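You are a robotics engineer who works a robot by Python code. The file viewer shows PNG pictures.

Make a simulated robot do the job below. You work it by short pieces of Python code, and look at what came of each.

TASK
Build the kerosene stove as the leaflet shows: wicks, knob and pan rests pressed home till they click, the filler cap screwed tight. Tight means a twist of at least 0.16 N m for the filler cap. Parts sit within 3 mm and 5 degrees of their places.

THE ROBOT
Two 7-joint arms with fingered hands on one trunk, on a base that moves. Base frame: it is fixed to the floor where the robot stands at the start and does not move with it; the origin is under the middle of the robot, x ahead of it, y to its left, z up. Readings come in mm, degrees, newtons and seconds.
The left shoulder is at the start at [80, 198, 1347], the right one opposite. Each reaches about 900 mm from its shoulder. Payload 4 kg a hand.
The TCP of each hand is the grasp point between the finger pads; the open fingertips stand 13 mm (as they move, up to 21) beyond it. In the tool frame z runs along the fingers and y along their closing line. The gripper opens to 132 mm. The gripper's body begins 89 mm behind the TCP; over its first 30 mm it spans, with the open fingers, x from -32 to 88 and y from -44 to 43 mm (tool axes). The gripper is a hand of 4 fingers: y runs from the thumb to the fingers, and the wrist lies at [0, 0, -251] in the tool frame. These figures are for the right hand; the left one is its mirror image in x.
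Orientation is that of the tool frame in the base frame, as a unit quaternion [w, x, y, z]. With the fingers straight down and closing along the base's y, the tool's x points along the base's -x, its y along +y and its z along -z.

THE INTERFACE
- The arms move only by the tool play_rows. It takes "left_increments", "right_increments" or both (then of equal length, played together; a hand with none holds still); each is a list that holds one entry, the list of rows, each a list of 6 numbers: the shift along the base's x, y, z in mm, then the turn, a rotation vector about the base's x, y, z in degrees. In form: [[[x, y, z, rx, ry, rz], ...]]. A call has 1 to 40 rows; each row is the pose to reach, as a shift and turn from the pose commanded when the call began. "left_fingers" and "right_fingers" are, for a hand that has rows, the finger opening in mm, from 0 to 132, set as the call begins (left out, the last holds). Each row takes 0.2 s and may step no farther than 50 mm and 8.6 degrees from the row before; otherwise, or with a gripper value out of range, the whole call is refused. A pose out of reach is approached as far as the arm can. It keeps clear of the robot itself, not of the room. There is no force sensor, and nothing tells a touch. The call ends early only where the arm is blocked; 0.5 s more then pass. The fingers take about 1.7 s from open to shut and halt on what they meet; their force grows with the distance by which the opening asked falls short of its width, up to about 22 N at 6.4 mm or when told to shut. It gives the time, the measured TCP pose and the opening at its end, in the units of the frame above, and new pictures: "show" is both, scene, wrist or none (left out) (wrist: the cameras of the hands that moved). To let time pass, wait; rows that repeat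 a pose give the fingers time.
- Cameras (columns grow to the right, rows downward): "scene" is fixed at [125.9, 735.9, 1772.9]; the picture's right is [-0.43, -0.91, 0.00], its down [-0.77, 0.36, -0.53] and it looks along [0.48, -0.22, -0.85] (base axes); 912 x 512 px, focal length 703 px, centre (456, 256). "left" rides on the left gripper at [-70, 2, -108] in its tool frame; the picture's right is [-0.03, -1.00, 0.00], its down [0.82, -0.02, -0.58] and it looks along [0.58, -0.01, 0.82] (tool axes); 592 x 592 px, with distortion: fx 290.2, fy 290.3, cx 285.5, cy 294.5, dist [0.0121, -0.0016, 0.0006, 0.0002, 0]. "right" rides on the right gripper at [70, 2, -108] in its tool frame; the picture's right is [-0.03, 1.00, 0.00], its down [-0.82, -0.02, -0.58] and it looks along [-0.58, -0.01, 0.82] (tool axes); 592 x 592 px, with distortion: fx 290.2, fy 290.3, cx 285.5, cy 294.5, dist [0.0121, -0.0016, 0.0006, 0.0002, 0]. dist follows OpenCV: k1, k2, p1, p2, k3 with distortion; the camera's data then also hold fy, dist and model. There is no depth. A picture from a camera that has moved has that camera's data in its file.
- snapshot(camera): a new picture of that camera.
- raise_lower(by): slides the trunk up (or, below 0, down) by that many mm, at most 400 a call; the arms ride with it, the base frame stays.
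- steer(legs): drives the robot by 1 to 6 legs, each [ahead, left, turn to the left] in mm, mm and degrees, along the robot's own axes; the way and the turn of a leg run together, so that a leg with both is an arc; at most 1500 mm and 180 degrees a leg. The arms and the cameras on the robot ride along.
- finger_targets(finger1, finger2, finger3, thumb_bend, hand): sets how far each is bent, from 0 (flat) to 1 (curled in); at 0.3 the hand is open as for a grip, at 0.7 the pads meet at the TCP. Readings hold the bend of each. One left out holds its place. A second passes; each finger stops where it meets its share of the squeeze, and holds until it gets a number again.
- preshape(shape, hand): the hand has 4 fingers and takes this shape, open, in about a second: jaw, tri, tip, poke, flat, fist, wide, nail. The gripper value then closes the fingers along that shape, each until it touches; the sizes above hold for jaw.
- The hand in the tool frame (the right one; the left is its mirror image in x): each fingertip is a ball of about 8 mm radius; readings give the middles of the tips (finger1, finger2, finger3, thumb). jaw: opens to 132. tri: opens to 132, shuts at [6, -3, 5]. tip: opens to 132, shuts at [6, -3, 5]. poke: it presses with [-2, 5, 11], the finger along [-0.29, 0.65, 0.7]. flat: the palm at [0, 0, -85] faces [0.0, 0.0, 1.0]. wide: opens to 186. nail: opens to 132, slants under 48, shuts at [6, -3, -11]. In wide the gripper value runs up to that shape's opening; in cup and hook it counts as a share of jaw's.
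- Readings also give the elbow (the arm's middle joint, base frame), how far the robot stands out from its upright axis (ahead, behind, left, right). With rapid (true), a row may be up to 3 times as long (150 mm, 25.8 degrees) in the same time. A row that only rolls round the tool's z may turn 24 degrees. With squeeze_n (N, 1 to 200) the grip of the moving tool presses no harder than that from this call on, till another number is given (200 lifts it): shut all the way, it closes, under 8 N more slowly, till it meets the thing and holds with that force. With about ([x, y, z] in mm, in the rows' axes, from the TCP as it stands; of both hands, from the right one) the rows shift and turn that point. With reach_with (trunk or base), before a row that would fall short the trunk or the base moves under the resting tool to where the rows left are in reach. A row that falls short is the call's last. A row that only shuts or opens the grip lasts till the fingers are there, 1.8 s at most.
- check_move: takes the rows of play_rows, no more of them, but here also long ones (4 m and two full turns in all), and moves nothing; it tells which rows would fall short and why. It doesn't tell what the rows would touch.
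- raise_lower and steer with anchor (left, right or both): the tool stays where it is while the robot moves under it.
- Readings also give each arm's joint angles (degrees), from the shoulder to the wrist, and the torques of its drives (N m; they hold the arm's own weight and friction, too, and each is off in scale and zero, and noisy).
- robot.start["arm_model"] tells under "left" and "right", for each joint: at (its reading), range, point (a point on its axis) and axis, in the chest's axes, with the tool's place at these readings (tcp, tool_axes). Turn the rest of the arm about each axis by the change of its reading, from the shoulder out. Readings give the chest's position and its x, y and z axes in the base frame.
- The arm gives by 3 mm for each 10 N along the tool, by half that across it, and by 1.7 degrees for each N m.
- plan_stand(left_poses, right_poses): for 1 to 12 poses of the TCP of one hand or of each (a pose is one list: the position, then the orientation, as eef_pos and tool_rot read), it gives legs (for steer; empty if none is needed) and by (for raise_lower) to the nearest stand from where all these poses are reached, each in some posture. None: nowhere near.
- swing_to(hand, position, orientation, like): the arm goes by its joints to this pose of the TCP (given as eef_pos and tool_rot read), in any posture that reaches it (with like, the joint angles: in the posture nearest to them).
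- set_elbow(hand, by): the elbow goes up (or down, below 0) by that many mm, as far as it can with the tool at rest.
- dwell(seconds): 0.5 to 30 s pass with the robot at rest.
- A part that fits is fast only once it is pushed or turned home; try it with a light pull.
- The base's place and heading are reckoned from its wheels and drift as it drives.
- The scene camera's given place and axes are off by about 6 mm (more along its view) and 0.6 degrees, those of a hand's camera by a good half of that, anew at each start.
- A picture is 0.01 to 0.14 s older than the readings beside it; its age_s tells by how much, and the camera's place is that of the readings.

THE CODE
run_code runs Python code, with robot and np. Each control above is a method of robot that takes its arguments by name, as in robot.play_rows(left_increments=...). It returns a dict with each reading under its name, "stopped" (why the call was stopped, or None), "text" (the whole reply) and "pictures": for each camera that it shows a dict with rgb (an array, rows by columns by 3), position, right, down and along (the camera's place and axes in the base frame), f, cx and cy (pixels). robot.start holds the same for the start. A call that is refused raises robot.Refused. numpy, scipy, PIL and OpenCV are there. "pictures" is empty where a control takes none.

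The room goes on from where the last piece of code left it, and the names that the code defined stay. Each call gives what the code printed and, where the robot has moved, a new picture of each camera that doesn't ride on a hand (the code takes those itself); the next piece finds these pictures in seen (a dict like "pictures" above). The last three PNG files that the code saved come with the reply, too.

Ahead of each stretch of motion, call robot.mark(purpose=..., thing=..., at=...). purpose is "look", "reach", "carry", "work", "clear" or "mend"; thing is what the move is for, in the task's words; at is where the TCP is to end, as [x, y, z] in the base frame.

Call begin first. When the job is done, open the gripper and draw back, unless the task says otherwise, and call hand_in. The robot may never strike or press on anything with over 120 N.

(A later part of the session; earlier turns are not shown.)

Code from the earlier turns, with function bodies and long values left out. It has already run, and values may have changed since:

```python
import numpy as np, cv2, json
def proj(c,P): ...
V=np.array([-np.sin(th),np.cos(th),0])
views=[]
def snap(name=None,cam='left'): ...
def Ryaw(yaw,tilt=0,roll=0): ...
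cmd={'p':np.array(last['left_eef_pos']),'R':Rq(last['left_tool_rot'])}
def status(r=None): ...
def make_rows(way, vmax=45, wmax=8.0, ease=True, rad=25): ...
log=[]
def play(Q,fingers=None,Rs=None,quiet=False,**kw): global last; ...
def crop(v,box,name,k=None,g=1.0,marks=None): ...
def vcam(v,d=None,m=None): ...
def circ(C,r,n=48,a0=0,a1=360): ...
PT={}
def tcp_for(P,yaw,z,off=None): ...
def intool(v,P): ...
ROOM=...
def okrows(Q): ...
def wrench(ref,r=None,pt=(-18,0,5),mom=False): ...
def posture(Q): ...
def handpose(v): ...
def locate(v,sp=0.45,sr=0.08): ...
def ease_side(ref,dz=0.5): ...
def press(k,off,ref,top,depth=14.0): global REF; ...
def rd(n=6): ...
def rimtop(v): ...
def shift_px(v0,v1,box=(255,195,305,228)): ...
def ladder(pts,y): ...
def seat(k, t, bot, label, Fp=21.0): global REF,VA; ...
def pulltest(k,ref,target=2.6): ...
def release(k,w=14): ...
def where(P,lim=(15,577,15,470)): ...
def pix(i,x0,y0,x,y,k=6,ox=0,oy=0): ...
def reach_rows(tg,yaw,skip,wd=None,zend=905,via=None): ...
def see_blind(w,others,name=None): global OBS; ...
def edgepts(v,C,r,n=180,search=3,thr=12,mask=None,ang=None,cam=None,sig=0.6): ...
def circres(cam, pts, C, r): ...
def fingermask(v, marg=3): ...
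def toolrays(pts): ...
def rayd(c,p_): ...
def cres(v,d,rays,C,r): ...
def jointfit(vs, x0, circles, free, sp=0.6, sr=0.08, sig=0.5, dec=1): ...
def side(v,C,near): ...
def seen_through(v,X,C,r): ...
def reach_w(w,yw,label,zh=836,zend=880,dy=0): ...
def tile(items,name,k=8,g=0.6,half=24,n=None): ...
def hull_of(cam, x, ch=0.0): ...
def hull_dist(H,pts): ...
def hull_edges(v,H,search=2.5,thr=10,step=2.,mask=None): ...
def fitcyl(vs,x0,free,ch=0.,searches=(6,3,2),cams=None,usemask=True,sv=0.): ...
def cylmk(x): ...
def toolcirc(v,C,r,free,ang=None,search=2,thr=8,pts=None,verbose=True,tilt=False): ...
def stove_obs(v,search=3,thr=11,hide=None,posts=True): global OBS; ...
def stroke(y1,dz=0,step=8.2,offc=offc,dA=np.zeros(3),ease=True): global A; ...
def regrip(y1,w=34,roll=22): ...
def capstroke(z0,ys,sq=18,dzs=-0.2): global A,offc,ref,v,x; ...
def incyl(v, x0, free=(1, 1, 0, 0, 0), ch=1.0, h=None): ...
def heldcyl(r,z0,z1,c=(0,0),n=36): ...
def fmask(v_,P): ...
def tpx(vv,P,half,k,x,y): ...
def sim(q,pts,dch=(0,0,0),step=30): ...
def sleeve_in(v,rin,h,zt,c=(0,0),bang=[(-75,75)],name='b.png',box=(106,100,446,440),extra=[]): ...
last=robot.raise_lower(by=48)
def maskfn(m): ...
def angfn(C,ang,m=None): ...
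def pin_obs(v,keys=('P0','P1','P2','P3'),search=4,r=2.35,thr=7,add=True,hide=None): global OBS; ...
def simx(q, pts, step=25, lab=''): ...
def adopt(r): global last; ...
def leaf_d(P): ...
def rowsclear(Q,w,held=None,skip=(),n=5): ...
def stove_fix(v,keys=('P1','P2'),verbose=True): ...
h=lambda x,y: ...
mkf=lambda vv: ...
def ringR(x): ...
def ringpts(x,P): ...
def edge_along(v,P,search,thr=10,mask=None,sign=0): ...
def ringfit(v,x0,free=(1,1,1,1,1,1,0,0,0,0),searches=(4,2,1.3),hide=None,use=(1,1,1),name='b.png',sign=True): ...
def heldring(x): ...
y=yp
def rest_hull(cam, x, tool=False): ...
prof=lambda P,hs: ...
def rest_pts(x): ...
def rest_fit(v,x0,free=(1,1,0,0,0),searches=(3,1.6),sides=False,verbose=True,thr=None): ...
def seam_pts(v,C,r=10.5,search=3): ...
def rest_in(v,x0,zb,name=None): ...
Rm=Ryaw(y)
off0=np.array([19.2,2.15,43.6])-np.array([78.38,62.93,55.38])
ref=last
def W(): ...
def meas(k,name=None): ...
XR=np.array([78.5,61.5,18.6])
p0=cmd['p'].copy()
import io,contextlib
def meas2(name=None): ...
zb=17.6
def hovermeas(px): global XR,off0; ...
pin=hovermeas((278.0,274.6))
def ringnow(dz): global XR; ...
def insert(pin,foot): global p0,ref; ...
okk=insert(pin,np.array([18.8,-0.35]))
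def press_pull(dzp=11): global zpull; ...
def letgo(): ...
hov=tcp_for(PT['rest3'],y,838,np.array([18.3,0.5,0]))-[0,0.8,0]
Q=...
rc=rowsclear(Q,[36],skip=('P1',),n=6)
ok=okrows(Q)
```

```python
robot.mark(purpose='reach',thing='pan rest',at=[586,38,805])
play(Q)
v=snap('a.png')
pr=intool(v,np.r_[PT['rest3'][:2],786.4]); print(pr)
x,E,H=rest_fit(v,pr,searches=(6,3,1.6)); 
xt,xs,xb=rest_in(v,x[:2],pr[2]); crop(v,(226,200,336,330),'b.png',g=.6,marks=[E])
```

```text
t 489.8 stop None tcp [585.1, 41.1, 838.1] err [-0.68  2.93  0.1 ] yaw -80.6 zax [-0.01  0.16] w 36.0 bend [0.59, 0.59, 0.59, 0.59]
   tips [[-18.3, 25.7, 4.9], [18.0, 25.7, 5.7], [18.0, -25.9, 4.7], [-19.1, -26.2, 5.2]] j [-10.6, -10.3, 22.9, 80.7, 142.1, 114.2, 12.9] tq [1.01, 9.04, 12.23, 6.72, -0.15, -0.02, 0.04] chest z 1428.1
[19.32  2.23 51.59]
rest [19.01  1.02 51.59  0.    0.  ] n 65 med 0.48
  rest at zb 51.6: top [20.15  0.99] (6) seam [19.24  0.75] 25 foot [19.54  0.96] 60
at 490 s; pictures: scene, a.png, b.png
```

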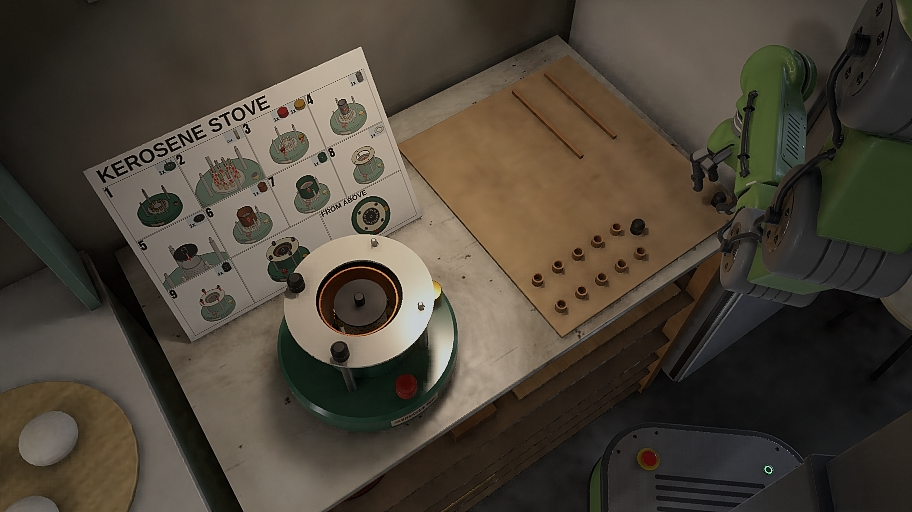

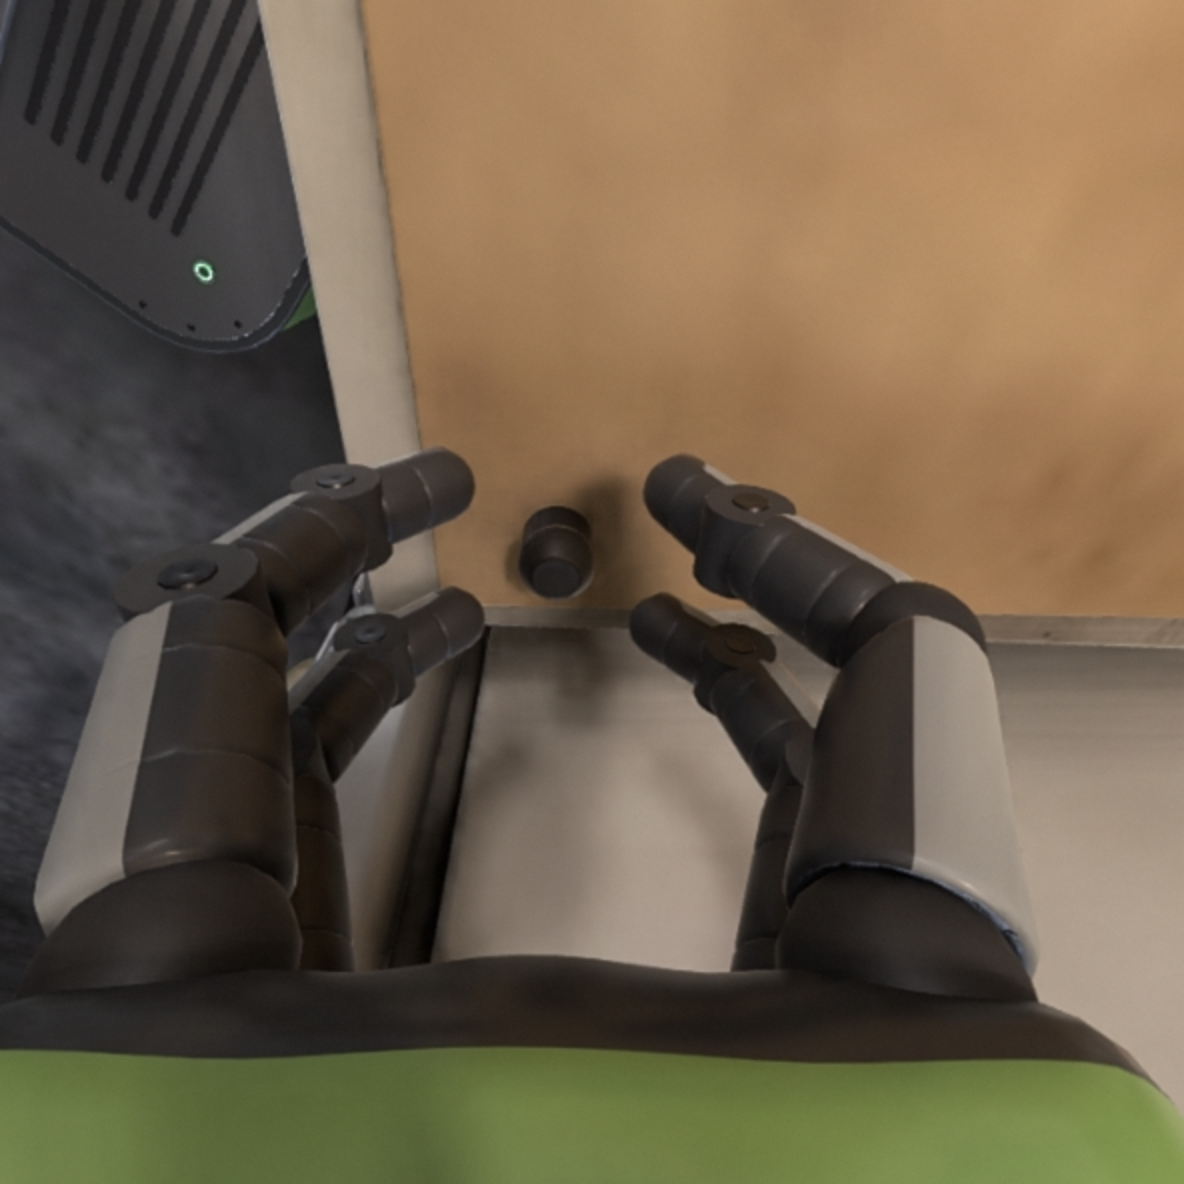

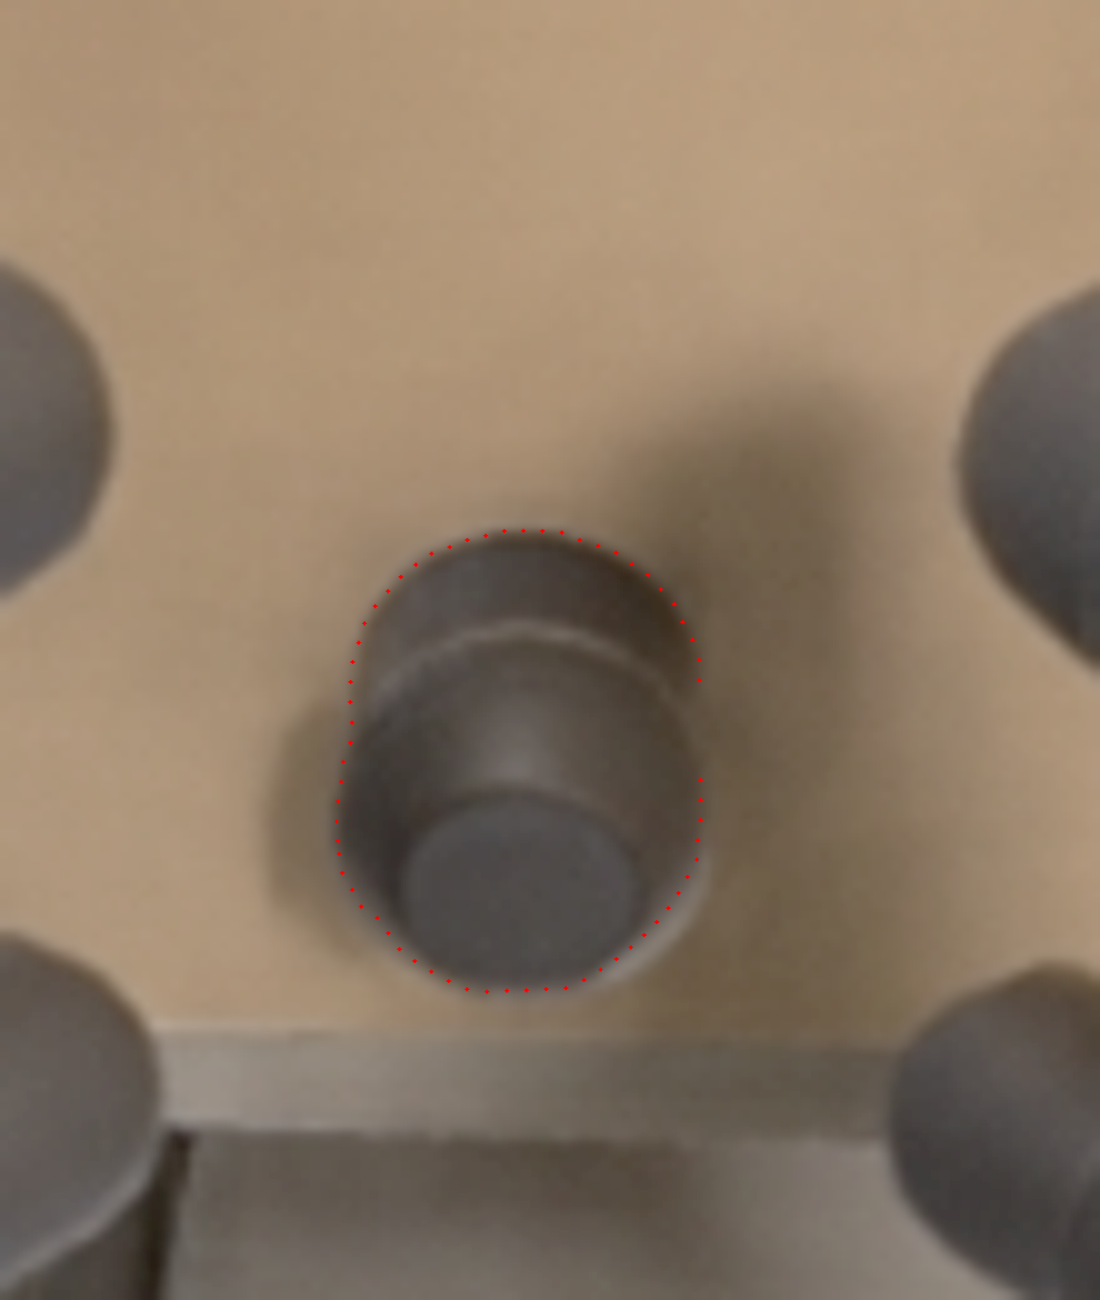

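```python
p1=cmd['p']+Rm.apply([0.4,-0.4,0]); p1[2]=805.2
play(ladder([p1+[0,0,20],p1+[0,0,7],p1+[0,0,1.5],p1],y),fingers=31)
v=snap(); pr=intool(v,np.r_[PT['rest3'][:2],786.4]); print(pr)
xt,xs,xb=rest_in(v,[18.5,.6],18.85,'a.png')
if abs(xs[0]-18.5)<1.2 and abs(xs[1]-.3)<1.3:
    play(ladder([p1],y),fingers=11,squeeze_n=200)
    v=snap(); xt2,xs2,xb2=rest_in(v,xs[:2],18.85,'b.png')
```

```text
t 491.1 stop None tcp [585.9, 39.5, 803.2] err [-0.34  1.66 -2.  ] yaw -80.6 zax [-0.01  0.16] w 31.9 bend [0.61, 0.6, 0.6, 0.6]
   tips [[-17.6, 23.2, 4.6], [18.2, 23.9, 5.2], [19.0, -23.8, 5.4], [-18.8, -24.4, 4.5]] j [-10.7, -7.5, 18.6, 76.6, 146.2, 106.2, 17.0] tq [0.58, 10.41, 11.26, 6.22, -0.05, -0.04, 0.14] chest z 1428.1
[18.29  2.1  17.16]
  rest at zb 18.9: top [20.31  0.15] (7) seam [19.48  0.28] 25 foot [19.86  0.46] 60
t 493.2 stop None tcp [585.8, 39.3, 803.3] err [-0.44  1.46 -1.9 ] yaw -80.6 zax [-0.01  0.16] w 14.2 bend [0.72, 0.66, 0.66, 0.68]
   tips [[-18.2, 5.3, -0.2], [18.0, 15.0, 4.8], [18.0, -15.7, 4.0], [-18.9, -7.1, 2.2]] j [-10.7, -7.5, 18.6, 76.6, 146.2, 106.2, 17.0] tq [0.91, 10.21, 12.17, 6.9, -0.15, 0.04, 0.12] chest z 1428.1
  rest at zb 18.9: top [19.86  0.53] (7) seam [18.41  0.31] 25 foot [18.59  0.53] 37
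at 493 s; pictures: scene, a.png, b.png
```

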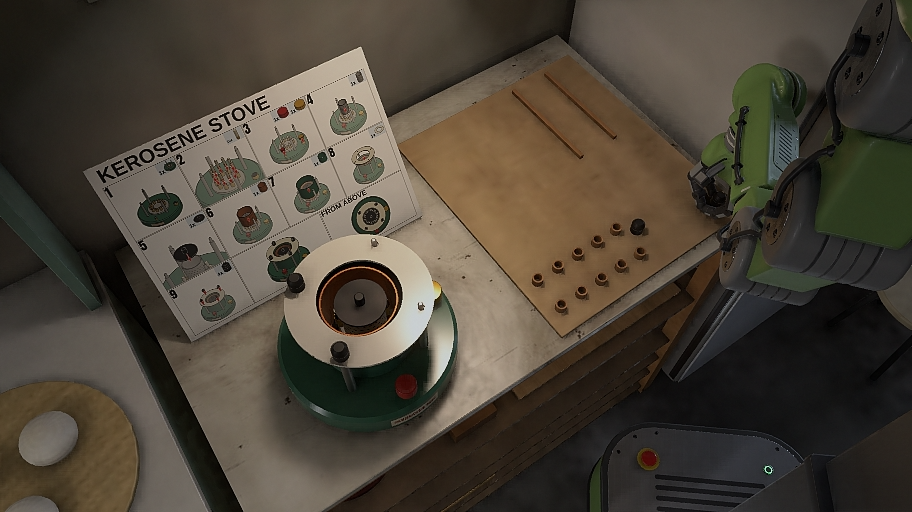

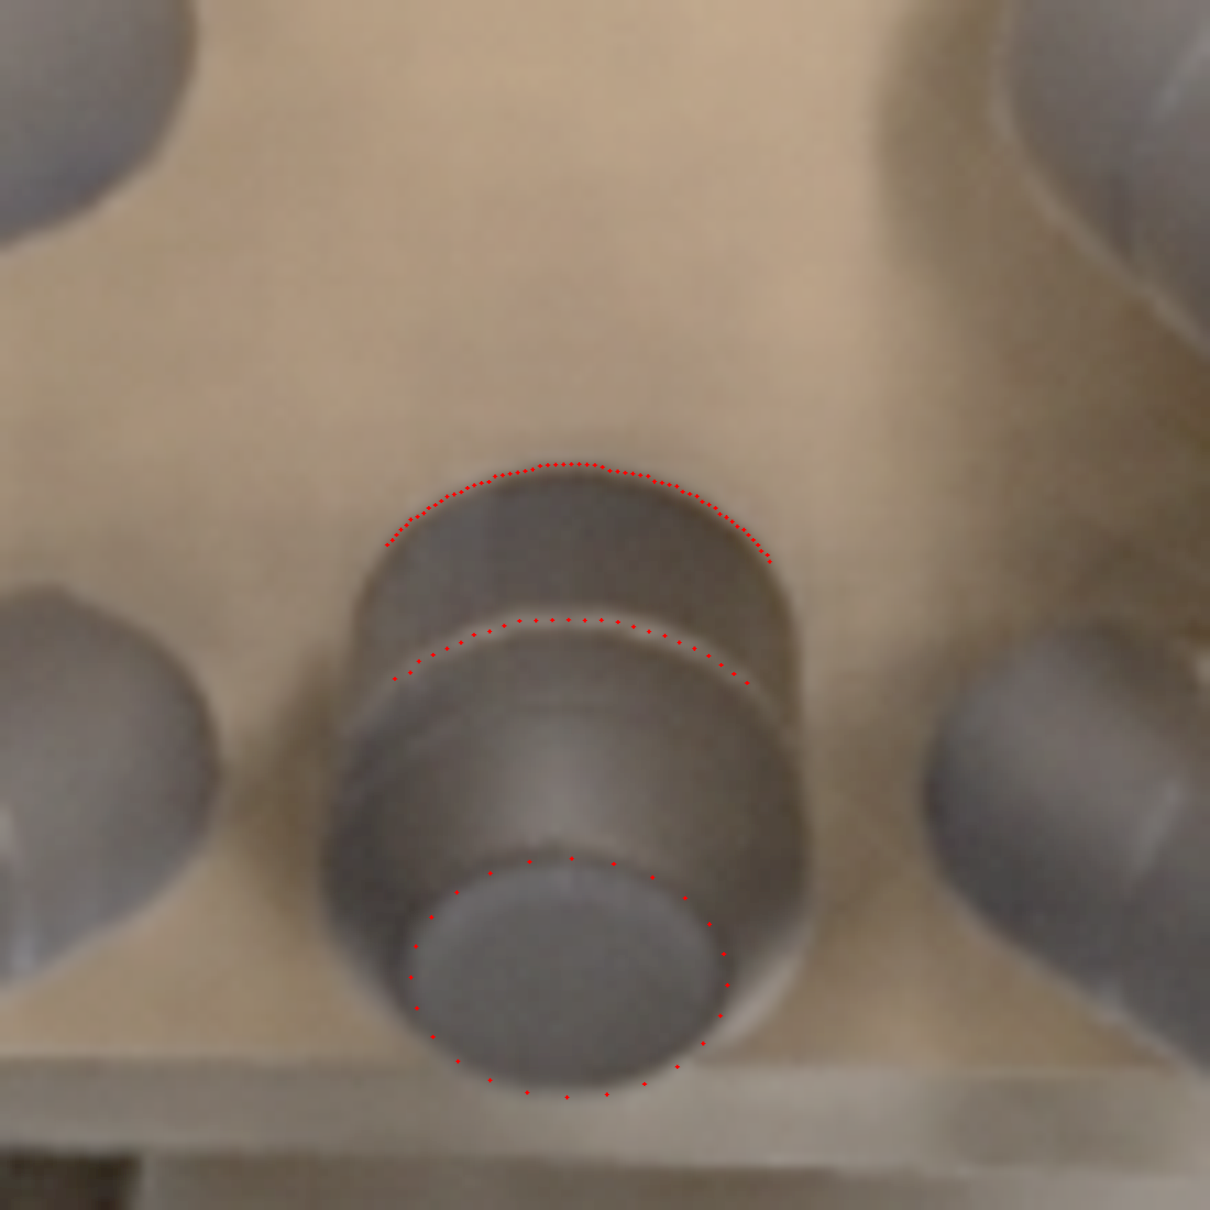

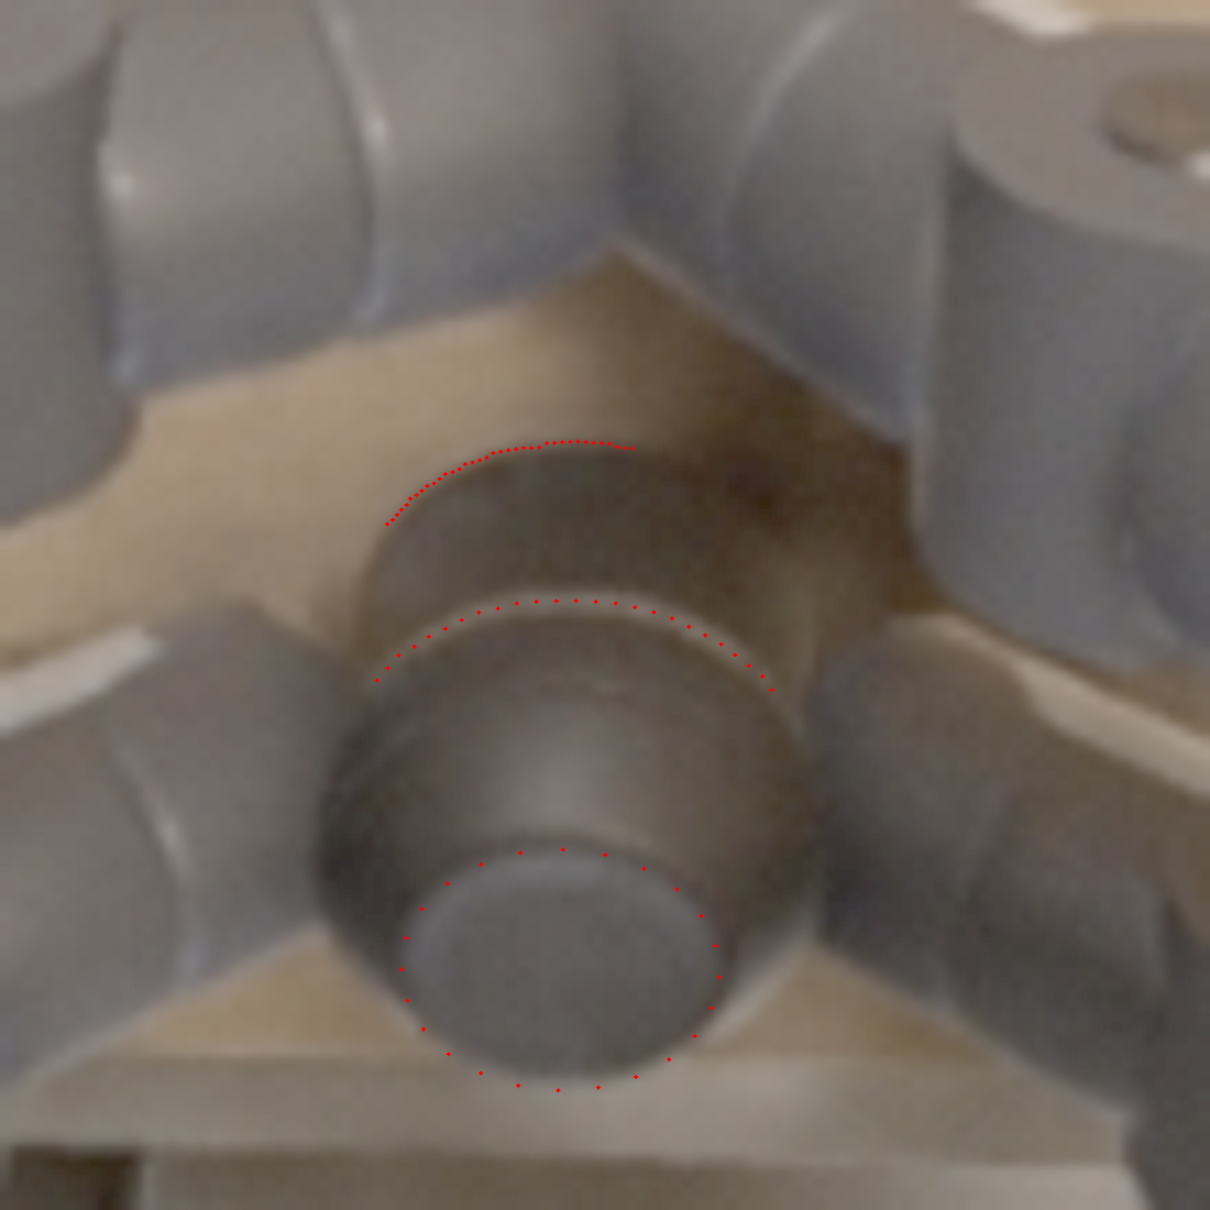

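```python
ROOM.pop('rest3'); K='P2'
inh=np.array([17.8,0.4]); zb=18.1
tgt=tcp_for(PT[K],y,998.5,np.r_[inh,0])+np.array([-0.3,-0.8,0]); print(tgt)
Q=np.vstack([ladder([cmd['p']+[0,0,6]],y),make_rows([(cmd['p']+[0,0,48],y),((640,220,910),y),((645,420,968),y),((590,540,998),y),(tgt,y)],vmax=48,rad=60)])
rc=rowsclear(Q,[10],held=heldcyl(10.6,-6,18,inh),n=6); ok=okrows(Q); ps=posture(Q); print(Q.round(0),rc,ok,ps)
```

```text
[543.04 607.69 998.5 ]
[[586.  38. 811. -80.]
 [586.  38. 826. -80.]
 [592.  58. 856. -80.]
 [604.  99. 872. -80.]
 [617. 142. 886. -80.]
 [629. 184. 899. -80.]
 [637. 228. 912. -80.]
 [641. 272. 925. -80.]
 [642. 316. 938. -80.]
 [644. 361. 951. -80.]
 [641. 405. 963. -80.]
 [631. 448. 975. -80.]
 [613. 490. 985. -80.]
 [593. 530. 994. -80.]
 [569. 570. 998. -80.]
 [551. 596. 998. -80.]
 [543. 608. 998. -80.]] [(25.9, 'P2'), (36.9, 'ring'), (60.7, 'dknob'), (61.9, 'rest1'), (71.8, 'seat1'), (73.8, 'P3')] ok zone j1-3 [ 39. -24.  45.] | j4 min 64 j6 max 146 j7 -104..16 | end [  87.  -14.   61.   64.  124.  143. -104.]
at 493 s; pictures: scene
```

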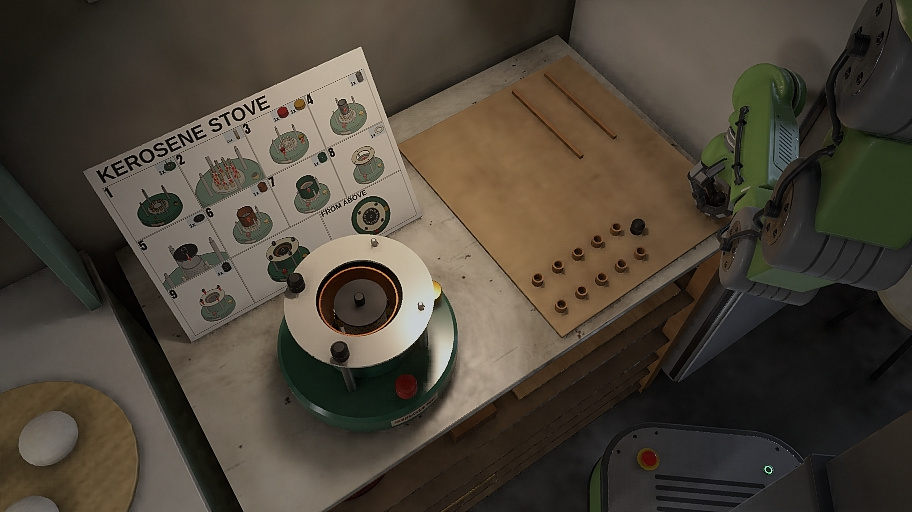

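```python
robot.mark(purpose='carry',thing='pan rest',at=[round(tgt[0]),round(tgt[1]),960])
play(Q)
v=v_h=snap('a.png')
xt,xs,xb=rest_in(v,inh,17.6)
xt,xs,xb=rest_in(v,inh,zb,'b.png')
```

```text
t 497.8 stop None tcp [540.9, 607.4, 998.6] err [-2.14 -0.29  0.1 ] yaw -80.6 zax [-0.01  0.16] w 14.2 bend [0.72, 0.65, 0.66, 0.67]
   tips [[-17.4, 5.3, 1.3], [18.0, 15.0, 4.8], [17.5, -14.8, 4.4], [-18.9, -7.1, 2.2]] j [87.7, -14.9, 61.4, 64.0, 124.1, 142.7, -103.8] tq [0.8, 13.24, 16.21, 6.42, -0.16, 0.03, 0.09] chest z 1429.3
  rest at zb 17.6: top [18.19  0.4 ] (11) seam [17.35  0.46] 25 foot [17.54  0.15] 60
  rest at zb 18.1: top [18.64  0.42] (11) seam [17.69  0.48] 25 foot [17.85  0.16] 60
at 498 s; pictures: scene, a.png, b.png
```

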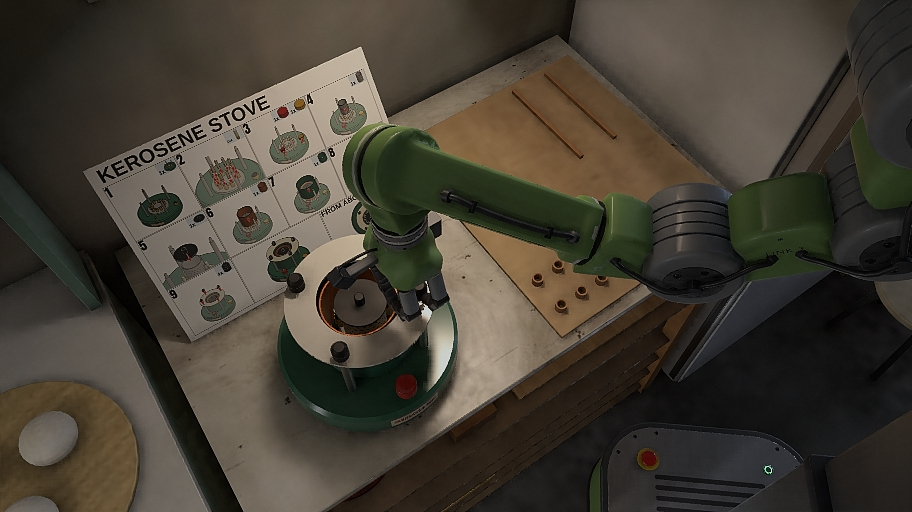

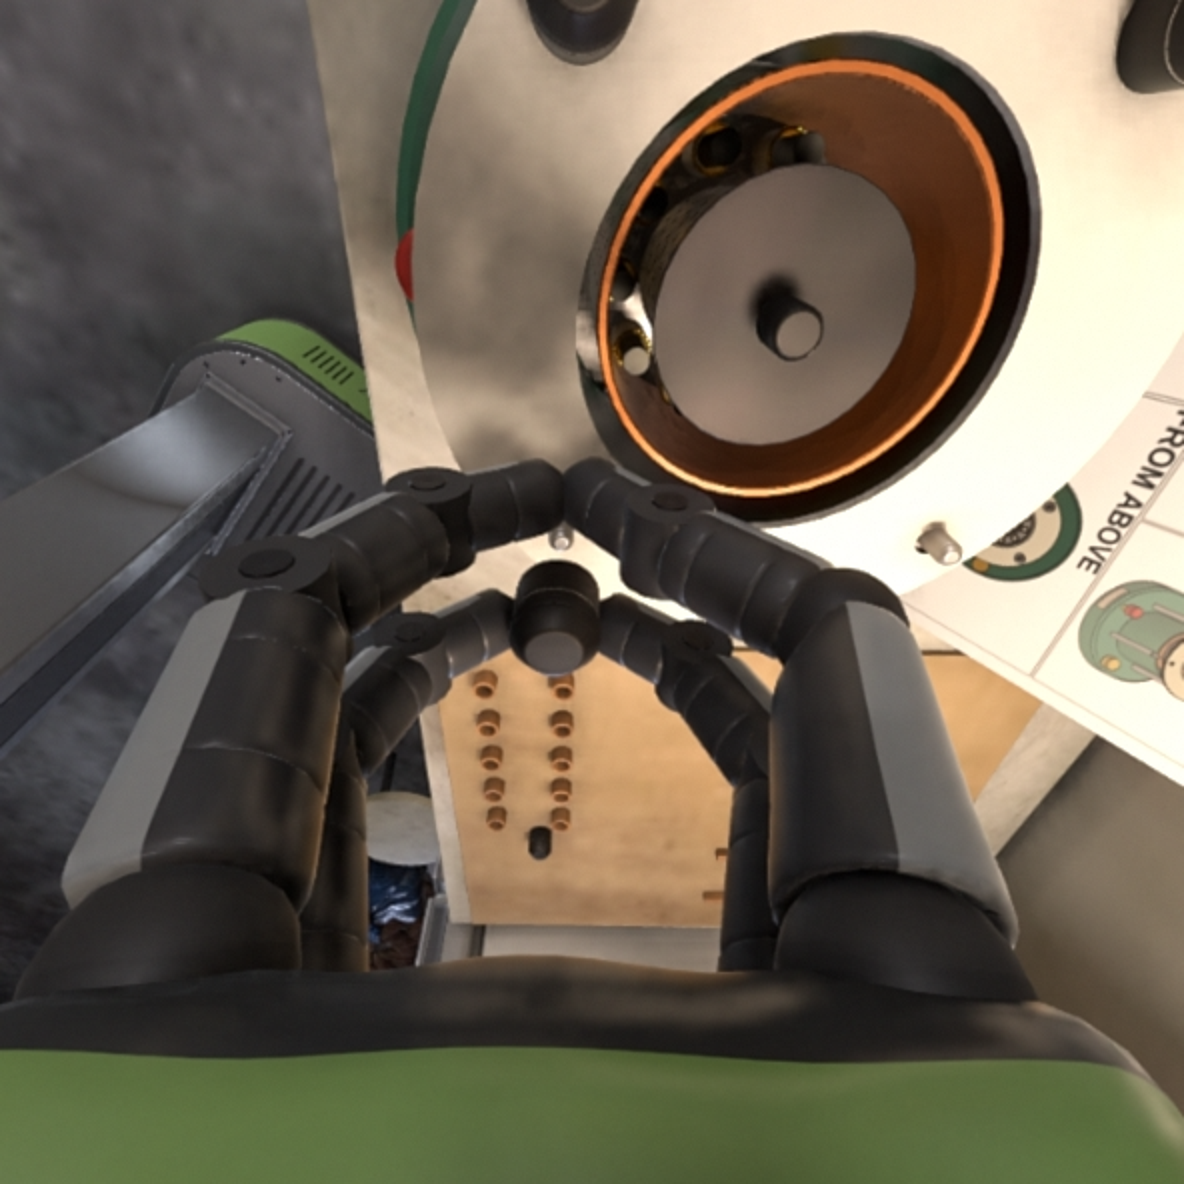

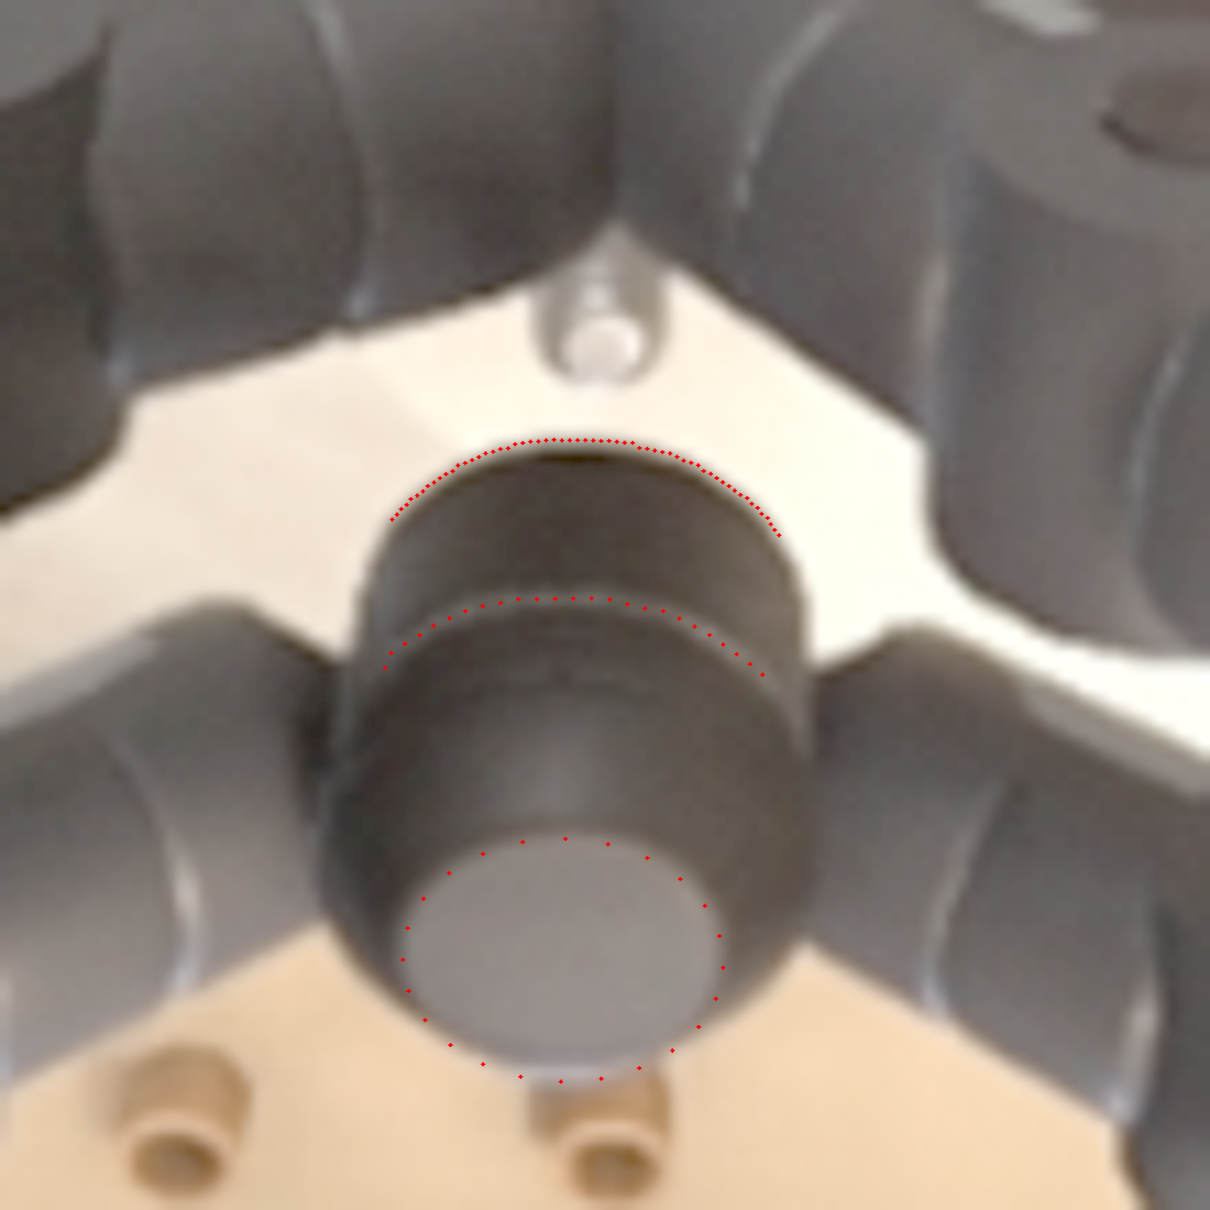

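```python
pin=hovermeas((280.3,271.3))
cam=vcam(v)
mk=[(proj(cam,np.vstack([circ(PT['T%d'%k],4.5,14) for k in range(10)])),(255,0,0))]
crop(v,(280,30,440,220),'a.png',g=.4,marks=mk)
crop(v,(280,30,440,220),'b.png',g=.35)
```

```text
[-40.85 -60.74  55.46   0.     0.     0.    99.9   57.8    4.77  85.  ] n [64, 186, 0, 0] med [0.11, 0.08]
map: centre [-42.21 -60.94  55.89] pin [17.09 -0.25 44.42] pin by ring+map [18.44 -0.05 43.99]
fitcirc [280.95 271.74]
direct [17.78 -0.45 44.09]
at 498 s; pictures: a.png, b.png
```

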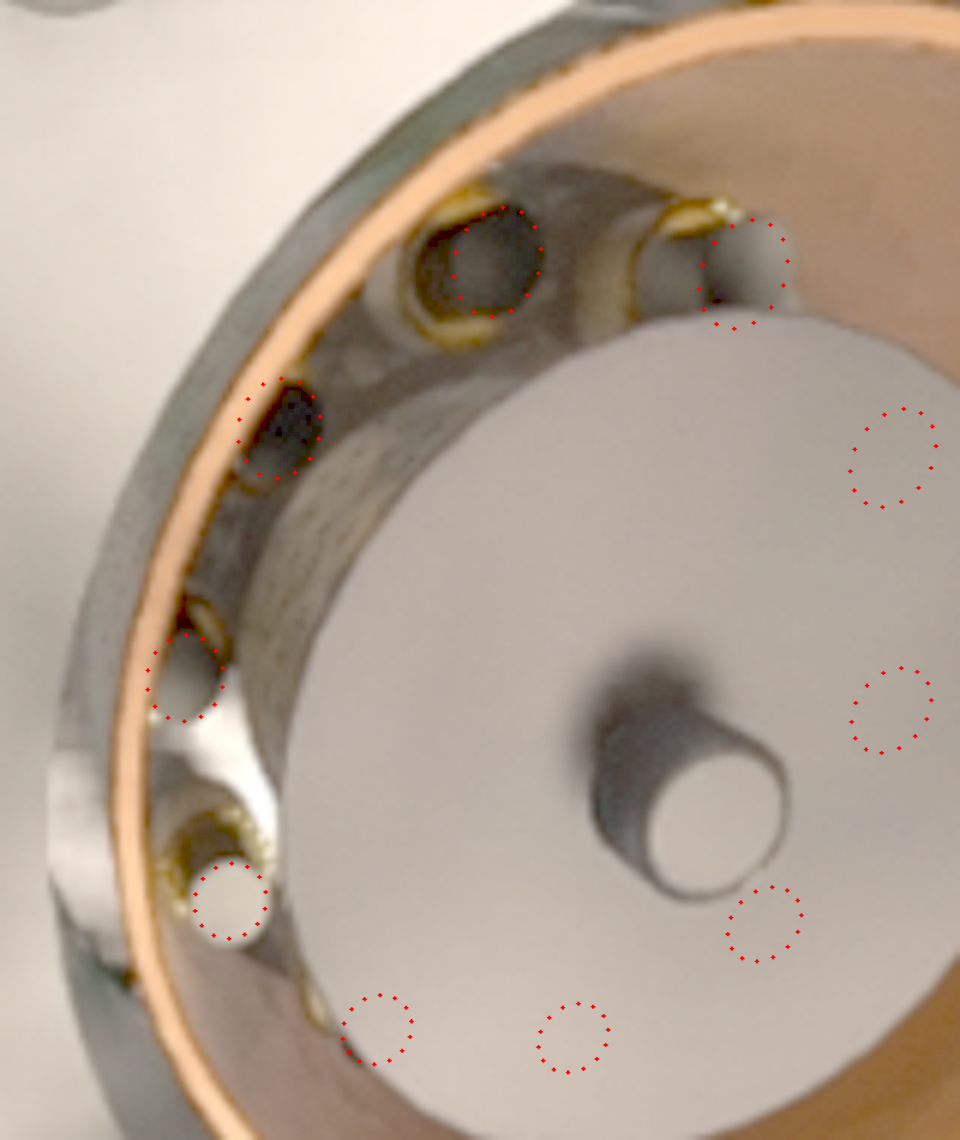

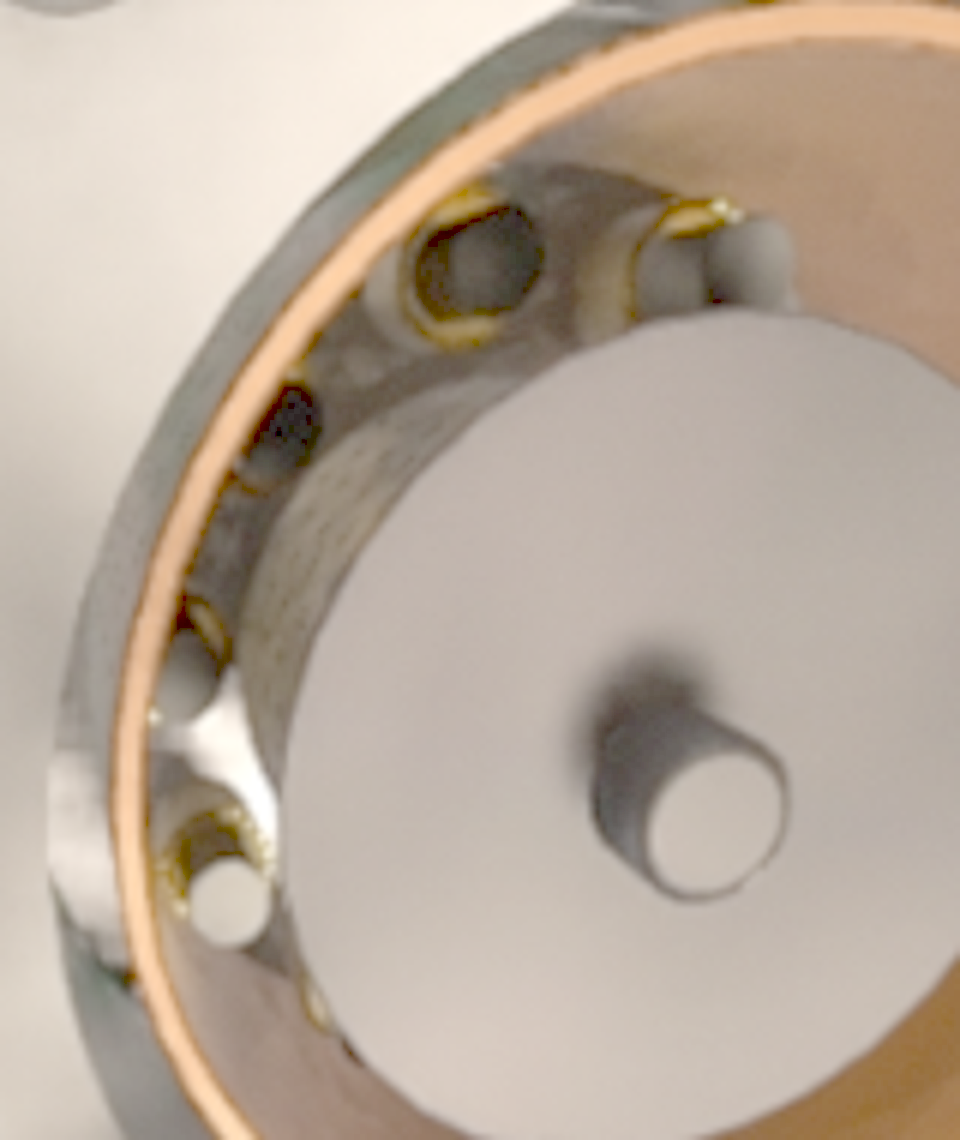

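```python
pin[0]+=0.1; off0=pin-XR
okk=insert(pin,np.array([17.6,0.2])); print(okk); meas2('b.png')
```

```text
t 498.8 stop None tcp [542.9, 608.4, 974.1] err [-0.83  0.87 -1.01] yaw -80.6 zax [-0.09  0.07] w 14.2 bend [0.72, 0.66, 0.66, 0.67]
   tips [[-17.4, 5.3, 1.3], [18.0, 15.0, 4.8], [17.5, -14.8, 4.4], [-18.9, -7.1, 2.2]] j [87.5, -13.3, 56.3, 65.0, 127.6, 137.9, -99.9] tq [0.7, 12.72, 15.45, 7.01, -0.08, -0.05, 0.14] chest z 1429.3
pin [17.65  1.26 20.79] err [0.05 1.06]
   F [-0.43 -0.55  2.22] z 970.1
t 500.8 stop None tcp [542.8, 607.4, 962.6] err [0.   0.07 0.49] yaw -80.7 zax [0.15 0.17] w 14.2 bend [0.72, 0.66, 0.66, 0.67]
   tips [[-17.4, 5.3, 1.3], [18.0, 15.0, 4.8], [17.5, -14.8, 4.4], [-18.9, -7.1, 2.2]] j [87.6, -12.8, 53.9, 65.4, 129.6, 135.2, -98.2] tq [1.21, 13.78, 15.49, 6.91, -0.17, -0.3, 0.13] chest z 1429.1
   F [-1.25 -0.62  0.74] z 962.6
pin [17.72  0.49  8.8 ]
True
   top [20.33 -0.22] seam [19.23  2.57] zb~16.8 ring [-40.95 -59.78  20.15   0.     0.1   -0.15] pin foot [17.77  0.52 20.41] gap 3.58 [[18.0, 15.0, 4.8], [17.5, -14.8, 4.4]]
at 501 s; pictures: scene, b.png
```

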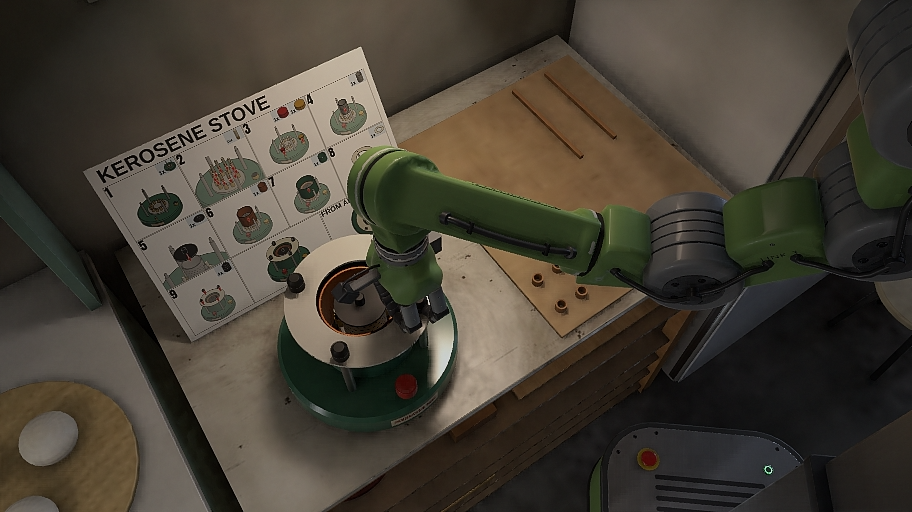

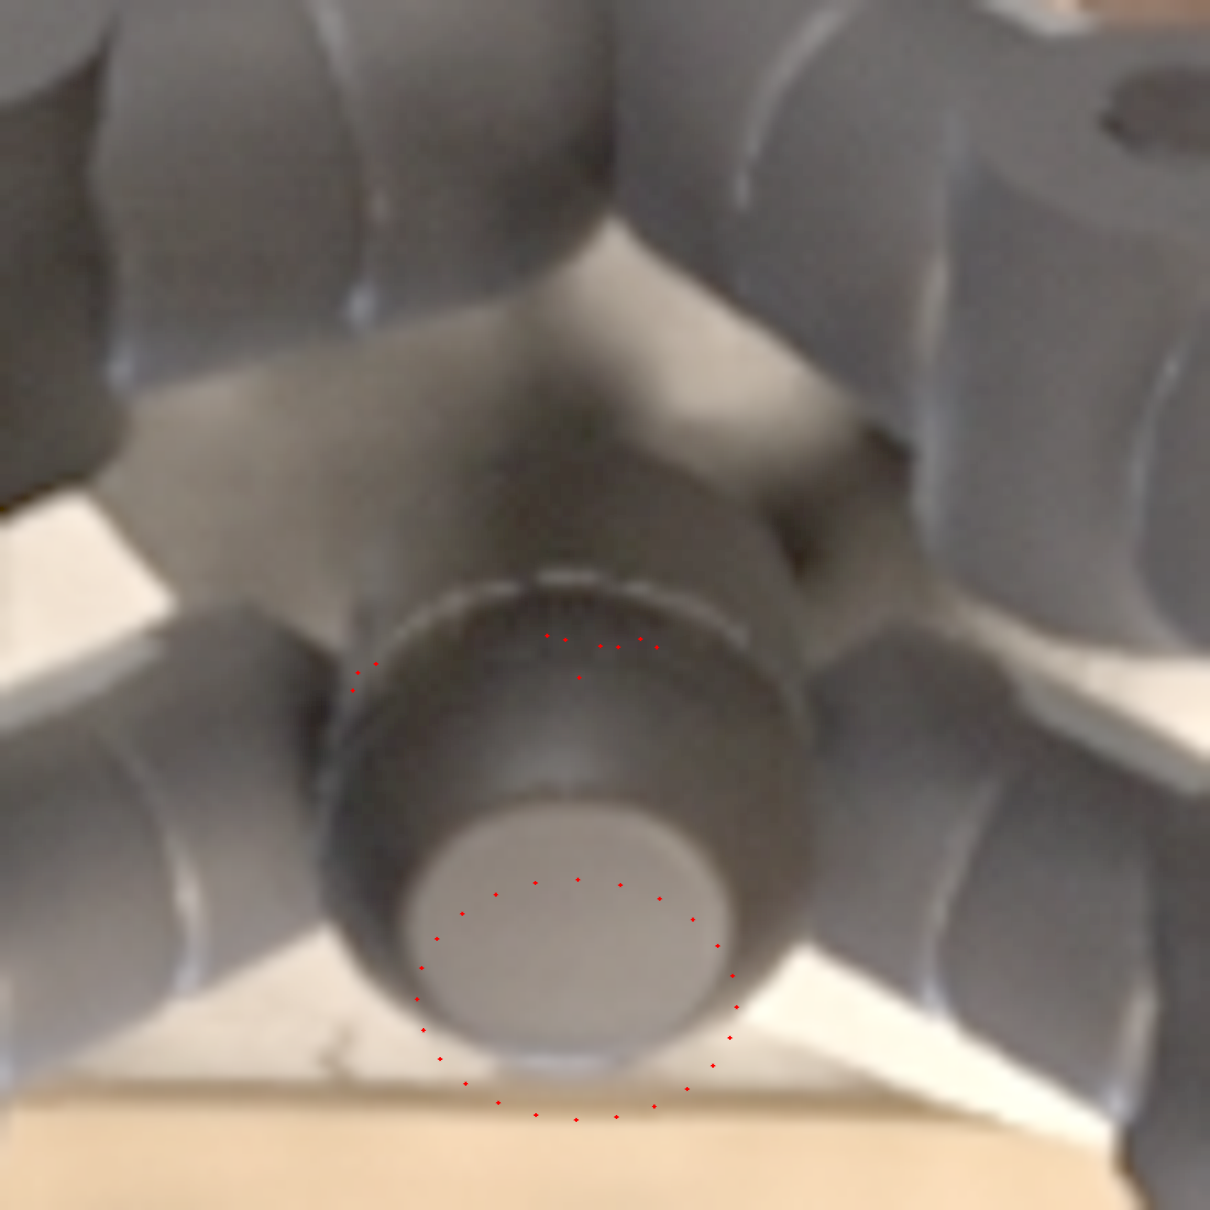

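```python
vv=views[-1]
for z_ in (17.6,18.1,19):
    xt,xs,xb=rest_in(vv,[16.5,0.3],z_,'b.png')
crop(vv,(246,262,310,345),'a.png',g=.35)
for r in log[-4:]: print(r['left_eef_pos'],r['left_joint torques'],wrench(ref,r,pt=(18,0,5)))
```

```text
rest at zb 17.6: top [16.54  0.12] (10) seam [16.46  0.35] 25 foot [nan nan] 0
  rest at zb 18.1: top [16.92  0.11] (10) seam [16.8   0.36] 25 foot [nan nan] 0
  rest at zb 19.0: top [17.62  0.15] (10) seam [17.42  0.39] 25 foot [nan nan] 0
[540.9, 607.4, 998.6] [0.8, 13.24, 16.21, 6.42, -0.16, 0.03, 0.09] [ 0.56  0.99 -0.59]
[542.9, 608.4, 974.1] [0.7, 12.72, 15.45, 7.01, -0.08, -0.05, 0.14] [0. 0. 0.]
[541.8, 608.6, 970.1] [0.62, 11.36, 14.83, 6.65, -0.07, -0.17, 0.15] [-0.43 -0.55  2.22]
[542.8, 607.4, 962.6] [1.21, 13.78, 15.49, 6.91, -0.17, -0.3, 0.13] [-1.25 -0.62  0.74]
at 501 s; pictures: b.png, a.png
```

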